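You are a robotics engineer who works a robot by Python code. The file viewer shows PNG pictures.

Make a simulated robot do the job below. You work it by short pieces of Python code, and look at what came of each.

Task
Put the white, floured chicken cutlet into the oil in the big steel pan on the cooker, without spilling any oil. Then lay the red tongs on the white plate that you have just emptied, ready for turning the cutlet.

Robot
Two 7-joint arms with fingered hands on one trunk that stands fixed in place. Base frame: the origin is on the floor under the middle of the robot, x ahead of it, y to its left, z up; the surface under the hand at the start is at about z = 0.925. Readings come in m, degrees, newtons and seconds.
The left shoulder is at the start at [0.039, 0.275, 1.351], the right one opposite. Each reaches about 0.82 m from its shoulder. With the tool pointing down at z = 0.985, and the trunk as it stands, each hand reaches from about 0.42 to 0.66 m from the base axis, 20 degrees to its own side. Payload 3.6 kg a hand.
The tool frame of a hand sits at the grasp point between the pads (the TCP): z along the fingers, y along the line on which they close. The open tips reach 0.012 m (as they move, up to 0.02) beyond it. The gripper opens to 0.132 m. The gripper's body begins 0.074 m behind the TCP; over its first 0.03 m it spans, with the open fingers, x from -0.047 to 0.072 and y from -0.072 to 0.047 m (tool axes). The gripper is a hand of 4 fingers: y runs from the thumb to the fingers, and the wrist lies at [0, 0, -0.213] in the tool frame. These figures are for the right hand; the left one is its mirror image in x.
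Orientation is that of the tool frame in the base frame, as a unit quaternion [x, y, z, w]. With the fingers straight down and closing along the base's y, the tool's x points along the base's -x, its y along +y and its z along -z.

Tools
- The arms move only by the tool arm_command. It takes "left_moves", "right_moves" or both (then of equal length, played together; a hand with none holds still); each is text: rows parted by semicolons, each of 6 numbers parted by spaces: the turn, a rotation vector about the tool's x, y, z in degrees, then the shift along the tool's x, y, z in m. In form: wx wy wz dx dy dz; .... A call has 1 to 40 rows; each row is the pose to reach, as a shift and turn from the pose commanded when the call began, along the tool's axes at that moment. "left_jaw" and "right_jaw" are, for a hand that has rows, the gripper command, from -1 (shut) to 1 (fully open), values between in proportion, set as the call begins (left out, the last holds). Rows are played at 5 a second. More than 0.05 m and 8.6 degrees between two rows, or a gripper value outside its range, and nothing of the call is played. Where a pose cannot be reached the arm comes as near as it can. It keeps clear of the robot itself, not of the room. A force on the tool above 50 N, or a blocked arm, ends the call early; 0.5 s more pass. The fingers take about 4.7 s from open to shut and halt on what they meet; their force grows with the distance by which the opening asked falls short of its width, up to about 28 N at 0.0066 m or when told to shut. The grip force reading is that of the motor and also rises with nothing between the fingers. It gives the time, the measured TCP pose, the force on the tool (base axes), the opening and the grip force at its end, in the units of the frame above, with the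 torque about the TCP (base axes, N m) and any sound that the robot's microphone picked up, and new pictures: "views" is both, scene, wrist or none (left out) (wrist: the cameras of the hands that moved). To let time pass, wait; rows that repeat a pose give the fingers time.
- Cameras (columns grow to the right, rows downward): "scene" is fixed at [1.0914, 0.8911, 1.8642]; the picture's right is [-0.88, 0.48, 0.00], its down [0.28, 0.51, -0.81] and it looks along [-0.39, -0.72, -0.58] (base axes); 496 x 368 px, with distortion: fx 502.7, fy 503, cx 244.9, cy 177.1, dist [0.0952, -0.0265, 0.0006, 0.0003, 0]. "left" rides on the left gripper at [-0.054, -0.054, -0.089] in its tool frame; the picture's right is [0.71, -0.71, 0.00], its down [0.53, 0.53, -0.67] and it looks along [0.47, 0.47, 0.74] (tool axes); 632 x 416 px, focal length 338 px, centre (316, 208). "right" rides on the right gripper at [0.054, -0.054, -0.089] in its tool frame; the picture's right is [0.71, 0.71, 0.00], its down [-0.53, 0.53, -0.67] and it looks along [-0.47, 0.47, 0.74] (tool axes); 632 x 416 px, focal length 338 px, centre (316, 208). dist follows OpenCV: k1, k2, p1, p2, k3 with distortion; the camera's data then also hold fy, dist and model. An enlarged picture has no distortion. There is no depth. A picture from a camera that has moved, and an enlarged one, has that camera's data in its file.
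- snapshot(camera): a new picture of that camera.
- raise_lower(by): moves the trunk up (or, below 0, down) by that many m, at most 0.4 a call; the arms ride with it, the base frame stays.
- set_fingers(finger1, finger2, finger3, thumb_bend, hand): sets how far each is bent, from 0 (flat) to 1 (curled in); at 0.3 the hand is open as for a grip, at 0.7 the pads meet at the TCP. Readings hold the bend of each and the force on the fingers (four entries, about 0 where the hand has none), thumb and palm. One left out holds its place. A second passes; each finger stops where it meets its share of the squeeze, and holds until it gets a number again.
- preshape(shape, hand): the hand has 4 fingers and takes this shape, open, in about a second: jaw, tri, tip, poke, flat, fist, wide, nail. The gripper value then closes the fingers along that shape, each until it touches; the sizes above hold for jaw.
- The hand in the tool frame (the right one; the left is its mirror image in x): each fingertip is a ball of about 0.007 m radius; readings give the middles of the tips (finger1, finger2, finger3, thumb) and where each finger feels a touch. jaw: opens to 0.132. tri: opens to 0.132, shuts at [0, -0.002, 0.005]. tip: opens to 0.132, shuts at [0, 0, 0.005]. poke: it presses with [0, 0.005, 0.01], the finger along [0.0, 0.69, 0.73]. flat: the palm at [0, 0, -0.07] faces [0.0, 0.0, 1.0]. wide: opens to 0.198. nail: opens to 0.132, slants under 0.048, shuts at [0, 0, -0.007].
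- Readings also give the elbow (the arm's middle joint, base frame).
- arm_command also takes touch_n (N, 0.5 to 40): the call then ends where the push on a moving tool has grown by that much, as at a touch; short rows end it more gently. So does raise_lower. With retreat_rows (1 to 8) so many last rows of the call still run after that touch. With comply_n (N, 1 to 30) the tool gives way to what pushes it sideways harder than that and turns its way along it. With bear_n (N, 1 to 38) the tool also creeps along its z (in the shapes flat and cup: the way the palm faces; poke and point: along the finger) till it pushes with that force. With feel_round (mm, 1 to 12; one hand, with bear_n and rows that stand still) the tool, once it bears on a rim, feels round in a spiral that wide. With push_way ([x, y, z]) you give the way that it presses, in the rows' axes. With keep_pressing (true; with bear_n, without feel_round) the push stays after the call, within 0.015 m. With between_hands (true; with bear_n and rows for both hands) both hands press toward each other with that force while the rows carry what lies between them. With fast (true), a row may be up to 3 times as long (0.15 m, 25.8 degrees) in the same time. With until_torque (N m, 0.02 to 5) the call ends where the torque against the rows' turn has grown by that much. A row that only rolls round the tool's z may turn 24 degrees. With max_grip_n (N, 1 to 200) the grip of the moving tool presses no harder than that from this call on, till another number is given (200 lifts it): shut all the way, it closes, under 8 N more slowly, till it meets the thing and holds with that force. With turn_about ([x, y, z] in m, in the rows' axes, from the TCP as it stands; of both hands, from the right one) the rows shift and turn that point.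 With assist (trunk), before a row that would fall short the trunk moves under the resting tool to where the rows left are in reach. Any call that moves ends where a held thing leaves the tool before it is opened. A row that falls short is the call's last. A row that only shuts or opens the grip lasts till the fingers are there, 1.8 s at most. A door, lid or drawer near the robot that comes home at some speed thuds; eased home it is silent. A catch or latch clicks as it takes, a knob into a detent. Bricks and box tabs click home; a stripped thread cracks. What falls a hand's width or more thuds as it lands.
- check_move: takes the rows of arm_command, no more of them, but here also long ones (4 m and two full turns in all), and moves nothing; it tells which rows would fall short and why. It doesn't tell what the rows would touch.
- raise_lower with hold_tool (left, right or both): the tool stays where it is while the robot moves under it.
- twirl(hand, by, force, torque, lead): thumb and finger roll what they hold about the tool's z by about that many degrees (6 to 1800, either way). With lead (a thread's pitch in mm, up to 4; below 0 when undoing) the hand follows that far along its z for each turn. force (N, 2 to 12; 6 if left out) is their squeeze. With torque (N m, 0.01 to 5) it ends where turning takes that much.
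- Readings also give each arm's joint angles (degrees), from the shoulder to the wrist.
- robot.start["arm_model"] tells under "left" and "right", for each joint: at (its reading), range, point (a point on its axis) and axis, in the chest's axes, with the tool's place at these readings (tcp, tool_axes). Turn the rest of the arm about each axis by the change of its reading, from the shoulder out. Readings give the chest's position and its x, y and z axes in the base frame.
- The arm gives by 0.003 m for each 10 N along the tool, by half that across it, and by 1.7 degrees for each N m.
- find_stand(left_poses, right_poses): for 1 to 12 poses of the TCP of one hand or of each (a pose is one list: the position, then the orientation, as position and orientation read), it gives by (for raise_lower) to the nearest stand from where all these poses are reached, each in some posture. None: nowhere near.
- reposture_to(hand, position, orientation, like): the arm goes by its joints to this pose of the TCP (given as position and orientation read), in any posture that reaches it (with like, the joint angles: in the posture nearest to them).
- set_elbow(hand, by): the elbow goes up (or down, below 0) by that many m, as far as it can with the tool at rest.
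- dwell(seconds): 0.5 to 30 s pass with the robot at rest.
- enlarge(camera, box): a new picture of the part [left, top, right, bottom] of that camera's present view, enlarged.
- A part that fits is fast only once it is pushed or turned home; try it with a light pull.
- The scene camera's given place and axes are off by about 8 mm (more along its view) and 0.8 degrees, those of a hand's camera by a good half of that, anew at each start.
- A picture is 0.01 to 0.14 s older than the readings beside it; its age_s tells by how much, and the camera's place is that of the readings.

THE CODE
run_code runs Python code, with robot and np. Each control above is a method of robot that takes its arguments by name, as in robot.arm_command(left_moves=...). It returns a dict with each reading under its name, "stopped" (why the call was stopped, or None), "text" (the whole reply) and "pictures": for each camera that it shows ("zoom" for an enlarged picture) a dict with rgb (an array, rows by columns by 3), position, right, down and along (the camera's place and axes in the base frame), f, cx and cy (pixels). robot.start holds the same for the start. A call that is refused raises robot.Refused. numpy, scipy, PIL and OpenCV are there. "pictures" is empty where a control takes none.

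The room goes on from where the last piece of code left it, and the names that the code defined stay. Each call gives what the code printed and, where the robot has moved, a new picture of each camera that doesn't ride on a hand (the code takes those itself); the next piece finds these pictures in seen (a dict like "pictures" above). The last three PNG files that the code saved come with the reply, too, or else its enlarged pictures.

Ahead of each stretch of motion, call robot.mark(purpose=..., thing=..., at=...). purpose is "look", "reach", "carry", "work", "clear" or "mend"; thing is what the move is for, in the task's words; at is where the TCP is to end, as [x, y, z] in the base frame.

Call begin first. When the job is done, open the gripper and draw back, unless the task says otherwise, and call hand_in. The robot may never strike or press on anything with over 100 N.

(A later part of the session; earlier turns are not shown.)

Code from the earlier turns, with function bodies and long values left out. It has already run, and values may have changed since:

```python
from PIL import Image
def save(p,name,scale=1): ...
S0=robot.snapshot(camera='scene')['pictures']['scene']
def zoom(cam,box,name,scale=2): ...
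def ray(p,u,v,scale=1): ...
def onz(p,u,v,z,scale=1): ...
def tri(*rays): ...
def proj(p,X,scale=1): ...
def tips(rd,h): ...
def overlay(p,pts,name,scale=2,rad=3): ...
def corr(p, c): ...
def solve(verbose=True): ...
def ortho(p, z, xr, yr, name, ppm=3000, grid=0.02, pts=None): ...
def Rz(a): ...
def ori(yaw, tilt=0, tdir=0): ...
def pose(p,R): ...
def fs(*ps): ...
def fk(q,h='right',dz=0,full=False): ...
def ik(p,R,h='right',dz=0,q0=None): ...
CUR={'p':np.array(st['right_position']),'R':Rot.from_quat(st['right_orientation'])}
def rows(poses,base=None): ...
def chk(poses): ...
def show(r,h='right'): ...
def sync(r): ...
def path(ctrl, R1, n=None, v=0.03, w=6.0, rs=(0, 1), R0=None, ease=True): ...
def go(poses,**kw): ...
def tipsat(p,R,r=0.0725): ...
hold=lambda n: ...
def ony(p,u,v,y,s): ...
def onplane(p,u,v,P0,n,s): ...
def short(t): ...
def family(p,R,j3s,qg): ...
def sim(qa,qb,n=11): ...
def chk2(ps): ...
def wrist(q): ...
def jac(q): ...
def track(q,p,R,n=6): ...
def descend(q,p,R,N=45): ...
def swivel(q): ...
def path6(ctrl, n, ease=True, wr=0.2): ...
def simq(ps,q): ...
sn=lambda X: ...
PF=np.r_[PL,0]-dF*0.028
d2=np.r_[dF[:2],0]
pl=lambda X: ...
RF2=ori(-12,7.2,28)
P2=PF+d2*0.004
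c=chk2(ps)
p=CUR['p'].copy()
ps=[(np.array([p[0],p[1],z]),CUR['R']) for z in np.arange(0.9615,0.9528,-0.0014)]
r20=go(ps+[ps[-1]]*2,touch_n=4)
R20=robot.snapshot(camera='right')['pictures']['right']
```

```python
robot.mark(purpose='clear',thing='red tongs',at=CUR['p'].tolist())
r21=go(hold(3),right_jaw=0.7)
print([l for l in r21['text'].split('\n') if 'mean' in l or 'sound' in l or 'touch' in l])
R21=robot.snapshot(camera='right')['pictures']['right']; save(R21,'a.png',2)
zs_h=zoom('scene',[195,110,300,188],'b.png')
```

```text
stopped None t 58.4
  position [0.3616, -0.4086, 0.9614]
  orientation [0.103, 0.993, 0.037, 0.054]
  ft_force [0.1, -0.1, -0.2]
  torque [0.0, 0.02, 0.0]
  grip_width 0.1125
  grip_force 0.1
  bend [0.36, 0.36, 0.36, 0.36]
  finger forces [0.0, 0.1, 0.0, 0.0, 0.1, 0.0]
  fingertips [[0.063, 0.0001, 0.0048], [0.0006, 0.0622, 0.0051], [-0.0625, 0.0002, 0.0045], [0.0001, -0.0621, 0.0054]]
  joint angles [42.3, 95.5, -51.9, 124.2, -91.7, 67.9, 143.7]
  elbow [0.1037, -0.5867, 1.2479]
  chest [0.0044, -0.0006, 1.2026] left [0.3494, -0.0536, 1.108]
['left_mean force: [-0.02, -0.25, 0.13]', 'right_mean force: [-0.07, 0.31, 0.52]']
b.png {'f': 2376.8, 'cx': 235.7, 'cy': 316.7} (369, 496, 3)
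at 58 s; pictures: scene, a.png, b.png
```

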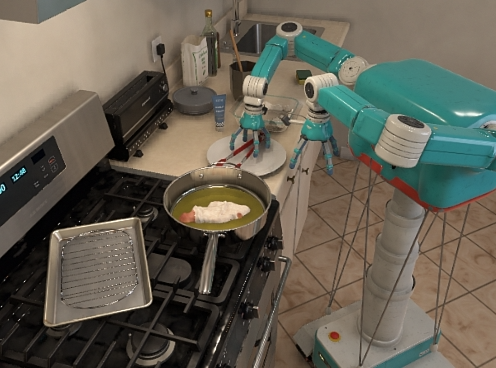

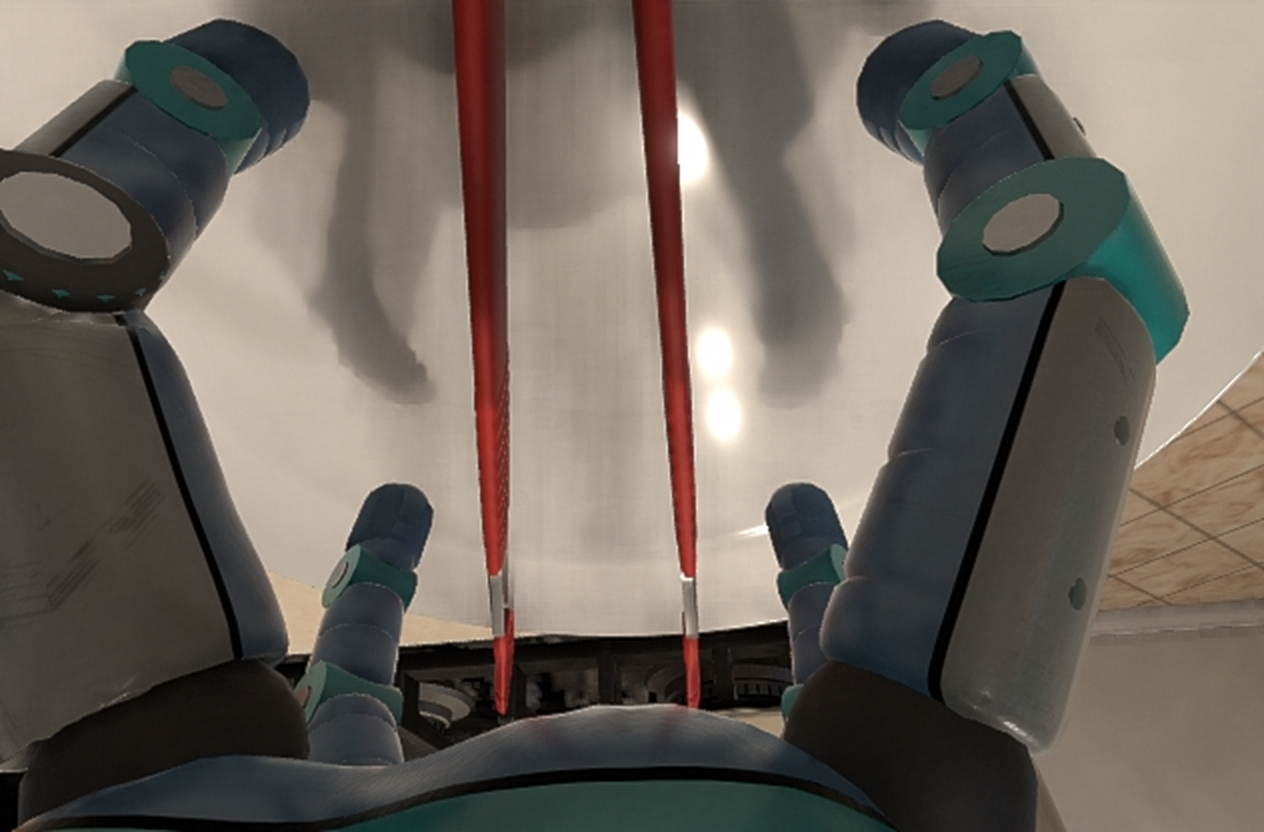

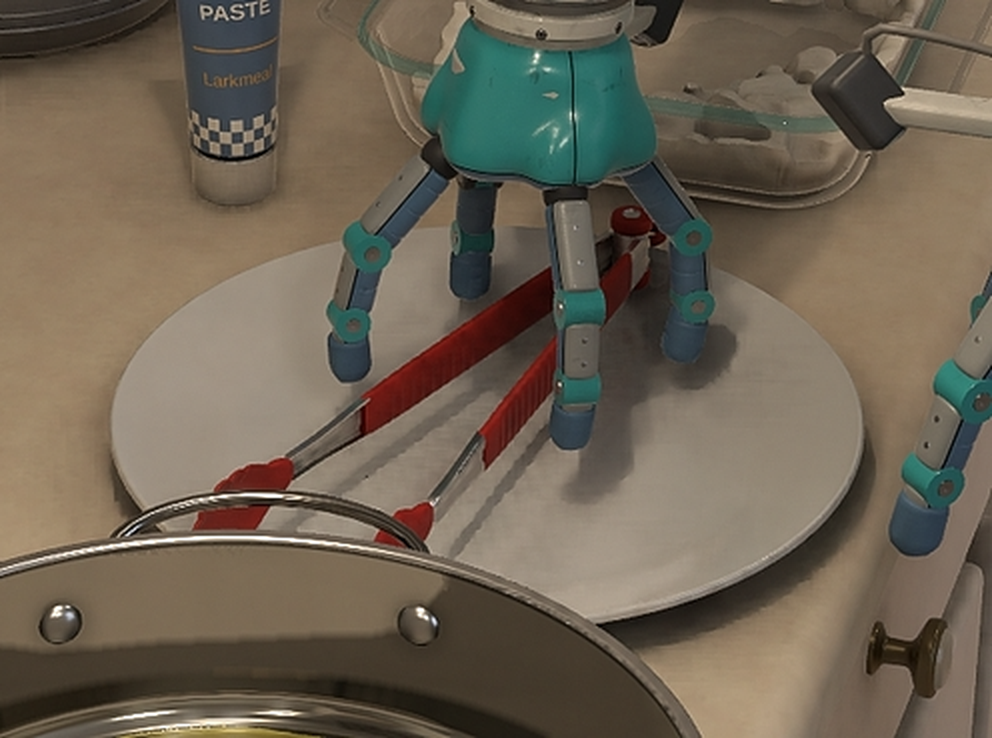

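```python
E=[0.32,-0.41,1.14]
ps=path([CUR['p']+[0,0,0.09],E],ori(-6,0,28),n=9,rs=(0.3,1))
c=chk2(ps);print(c)
if c.startswith('every'):
    robot.mark(purpose='clear',thing='red tongs',at=E)
    r22=go(ps,right_jaw=1)
    R22=robot.snapshot(camera='right')['pictures']['right']; save(R22,'a.png',2)
    zs_e=zoom('scene',[140,110,310,237],'b.png')
    SE=robot.snapshot(camera='scene')['pictures']['scene']
    d=np.abs(SE['rgb'].astype(int)-S0['rgb'].astype(int)).clip(0,85)*3
    Image.fromarray(d.astype(np.uint8)).resize((1240,920)).save('c.png')
```

```text
every row is in reach
stopped None t 60.7
  position [0.3214, -0.4079, 1.1389]
  orientation [0.055, 0.998, -0.001, 0.001]
  ft_force [-0.8, -0.4, 0.6]
  torque [0.0, 0.03, 0.0]
  grip_width 0.131
  grip_force 0.1
  bend [0.3, 0.3, 0.3, 0.31]
  finger forces [0.0, 0.1, 0.0, 0.0, 0.0, 0.1]
  fingertips [[0.0725, -0.0003, 0.0044], [0.0003, 0.073, 0.0045], [-0.0723, -0.0002, 0.0058], [0.0005, -0.0725, 0.005]]
  joint angles [59.9, 102.8, -37.9, 123.0, -66.6, 98.0, 137.8]
  elbow [0.0882, -0.5759, 1.3009]
  chest [0.0044, -0.0006, 1.2026] left [0.3495, -0.0536, 1.1079]
b.png {'f': 1463.1, 'cx': 305.4, 'cy': 194.7} (369, 496, 3)
at 61 s; pictures: scene, a.png, b.png, c.png
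```

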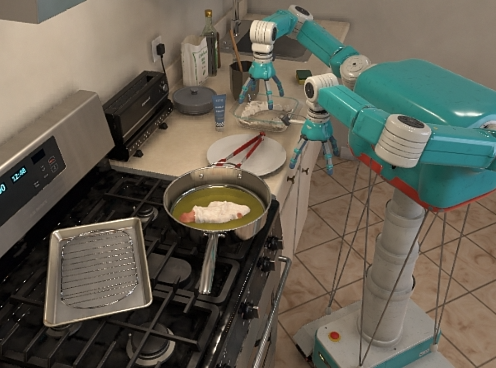

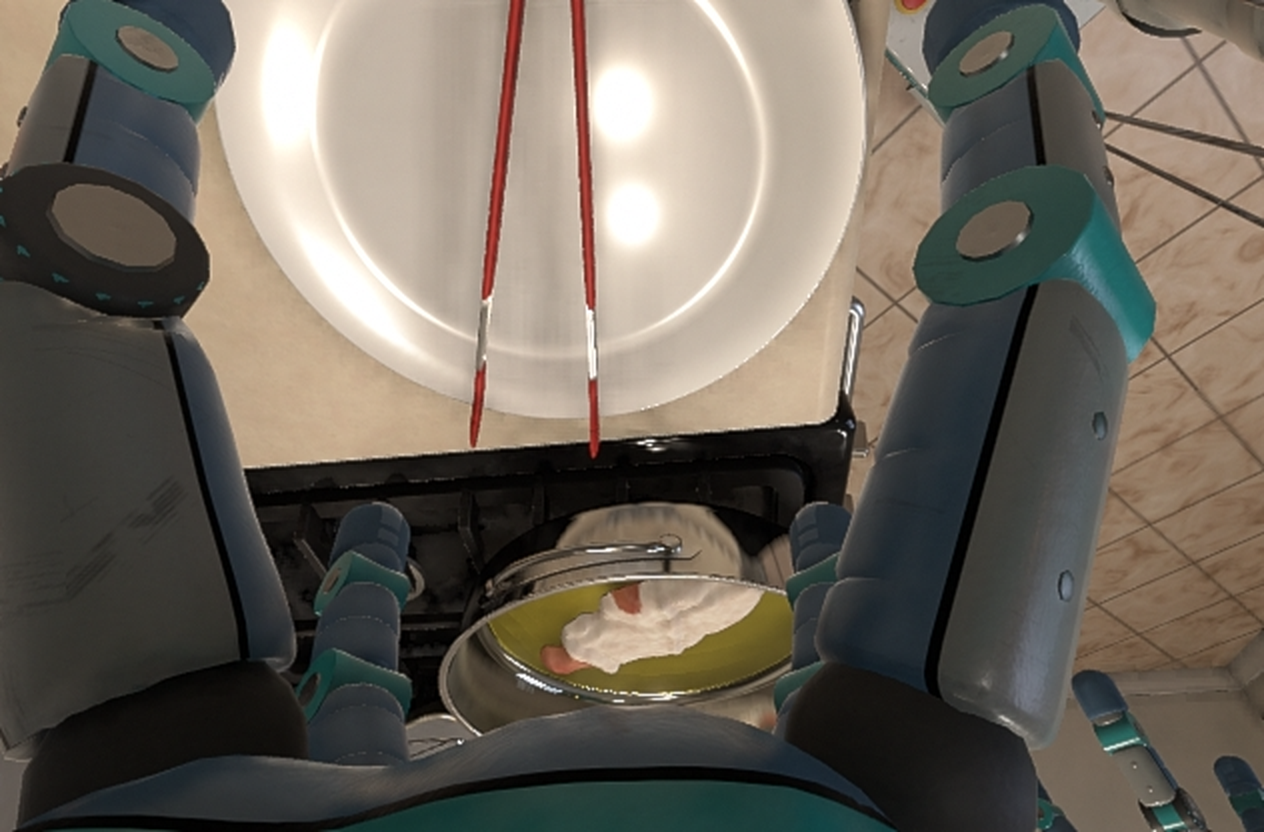

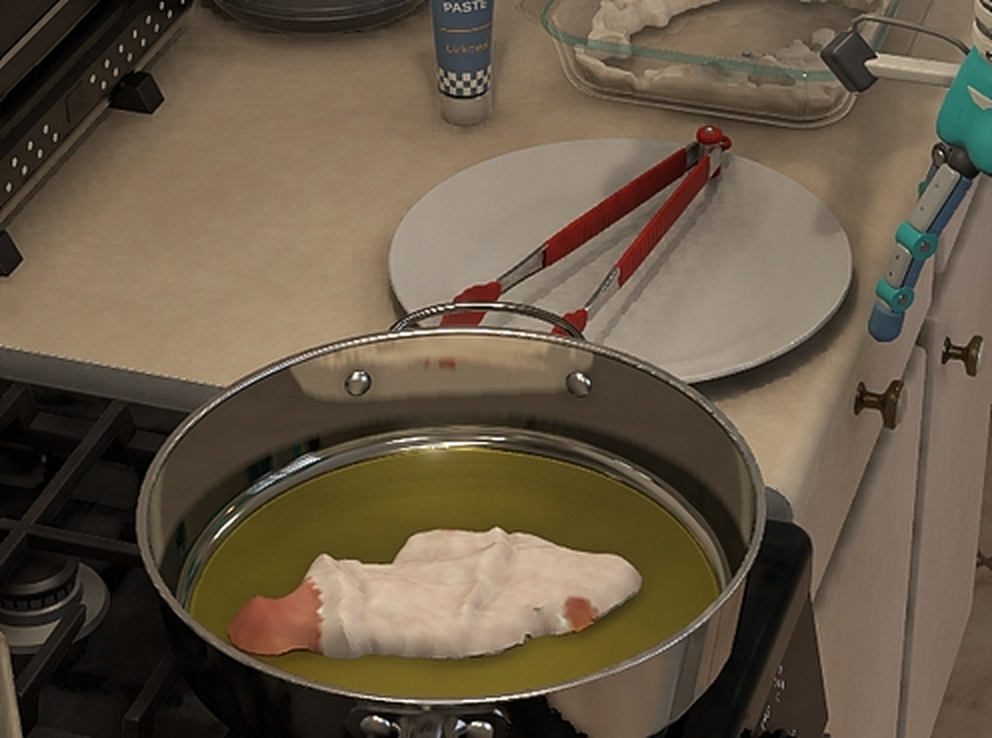

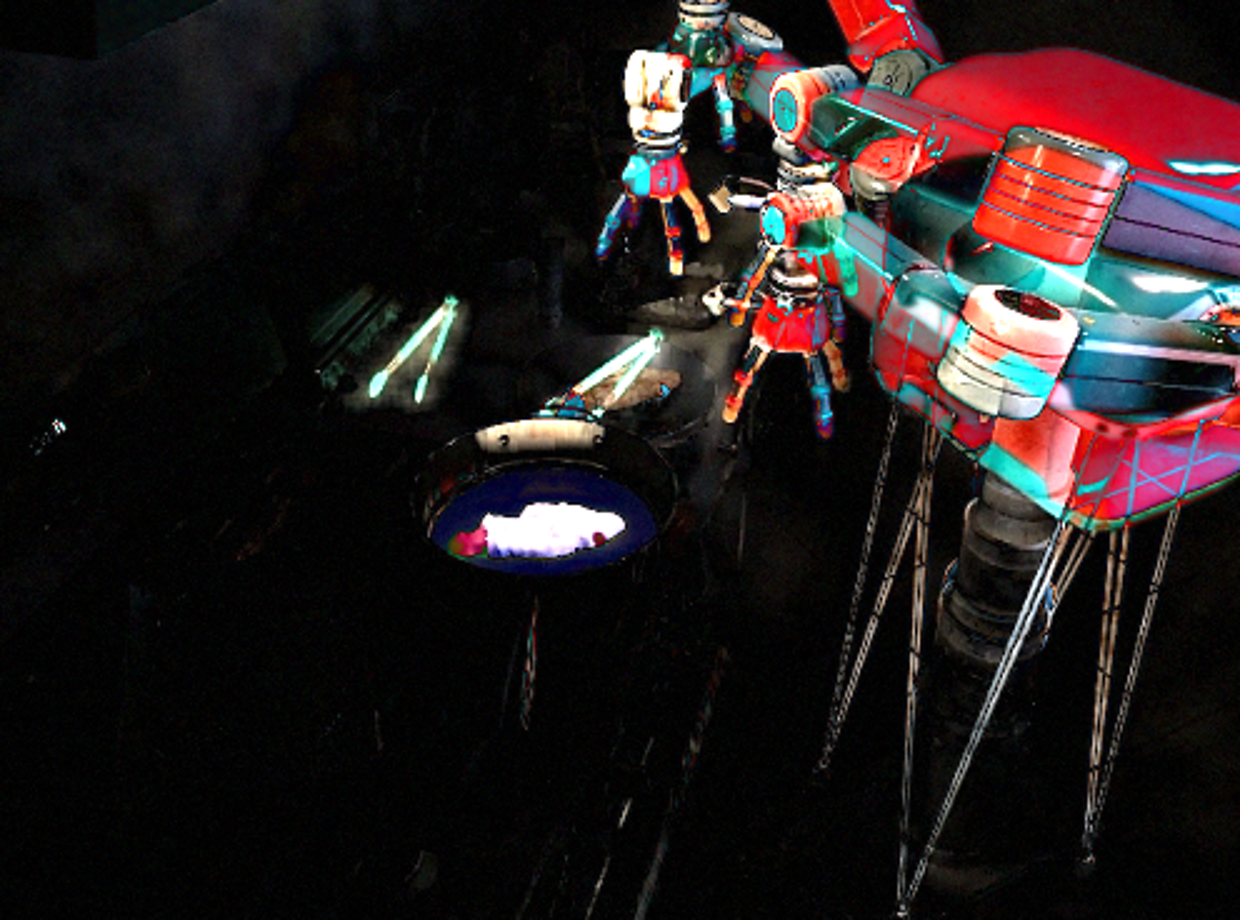

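Request:
hand_in()

```text
Handed in.
```

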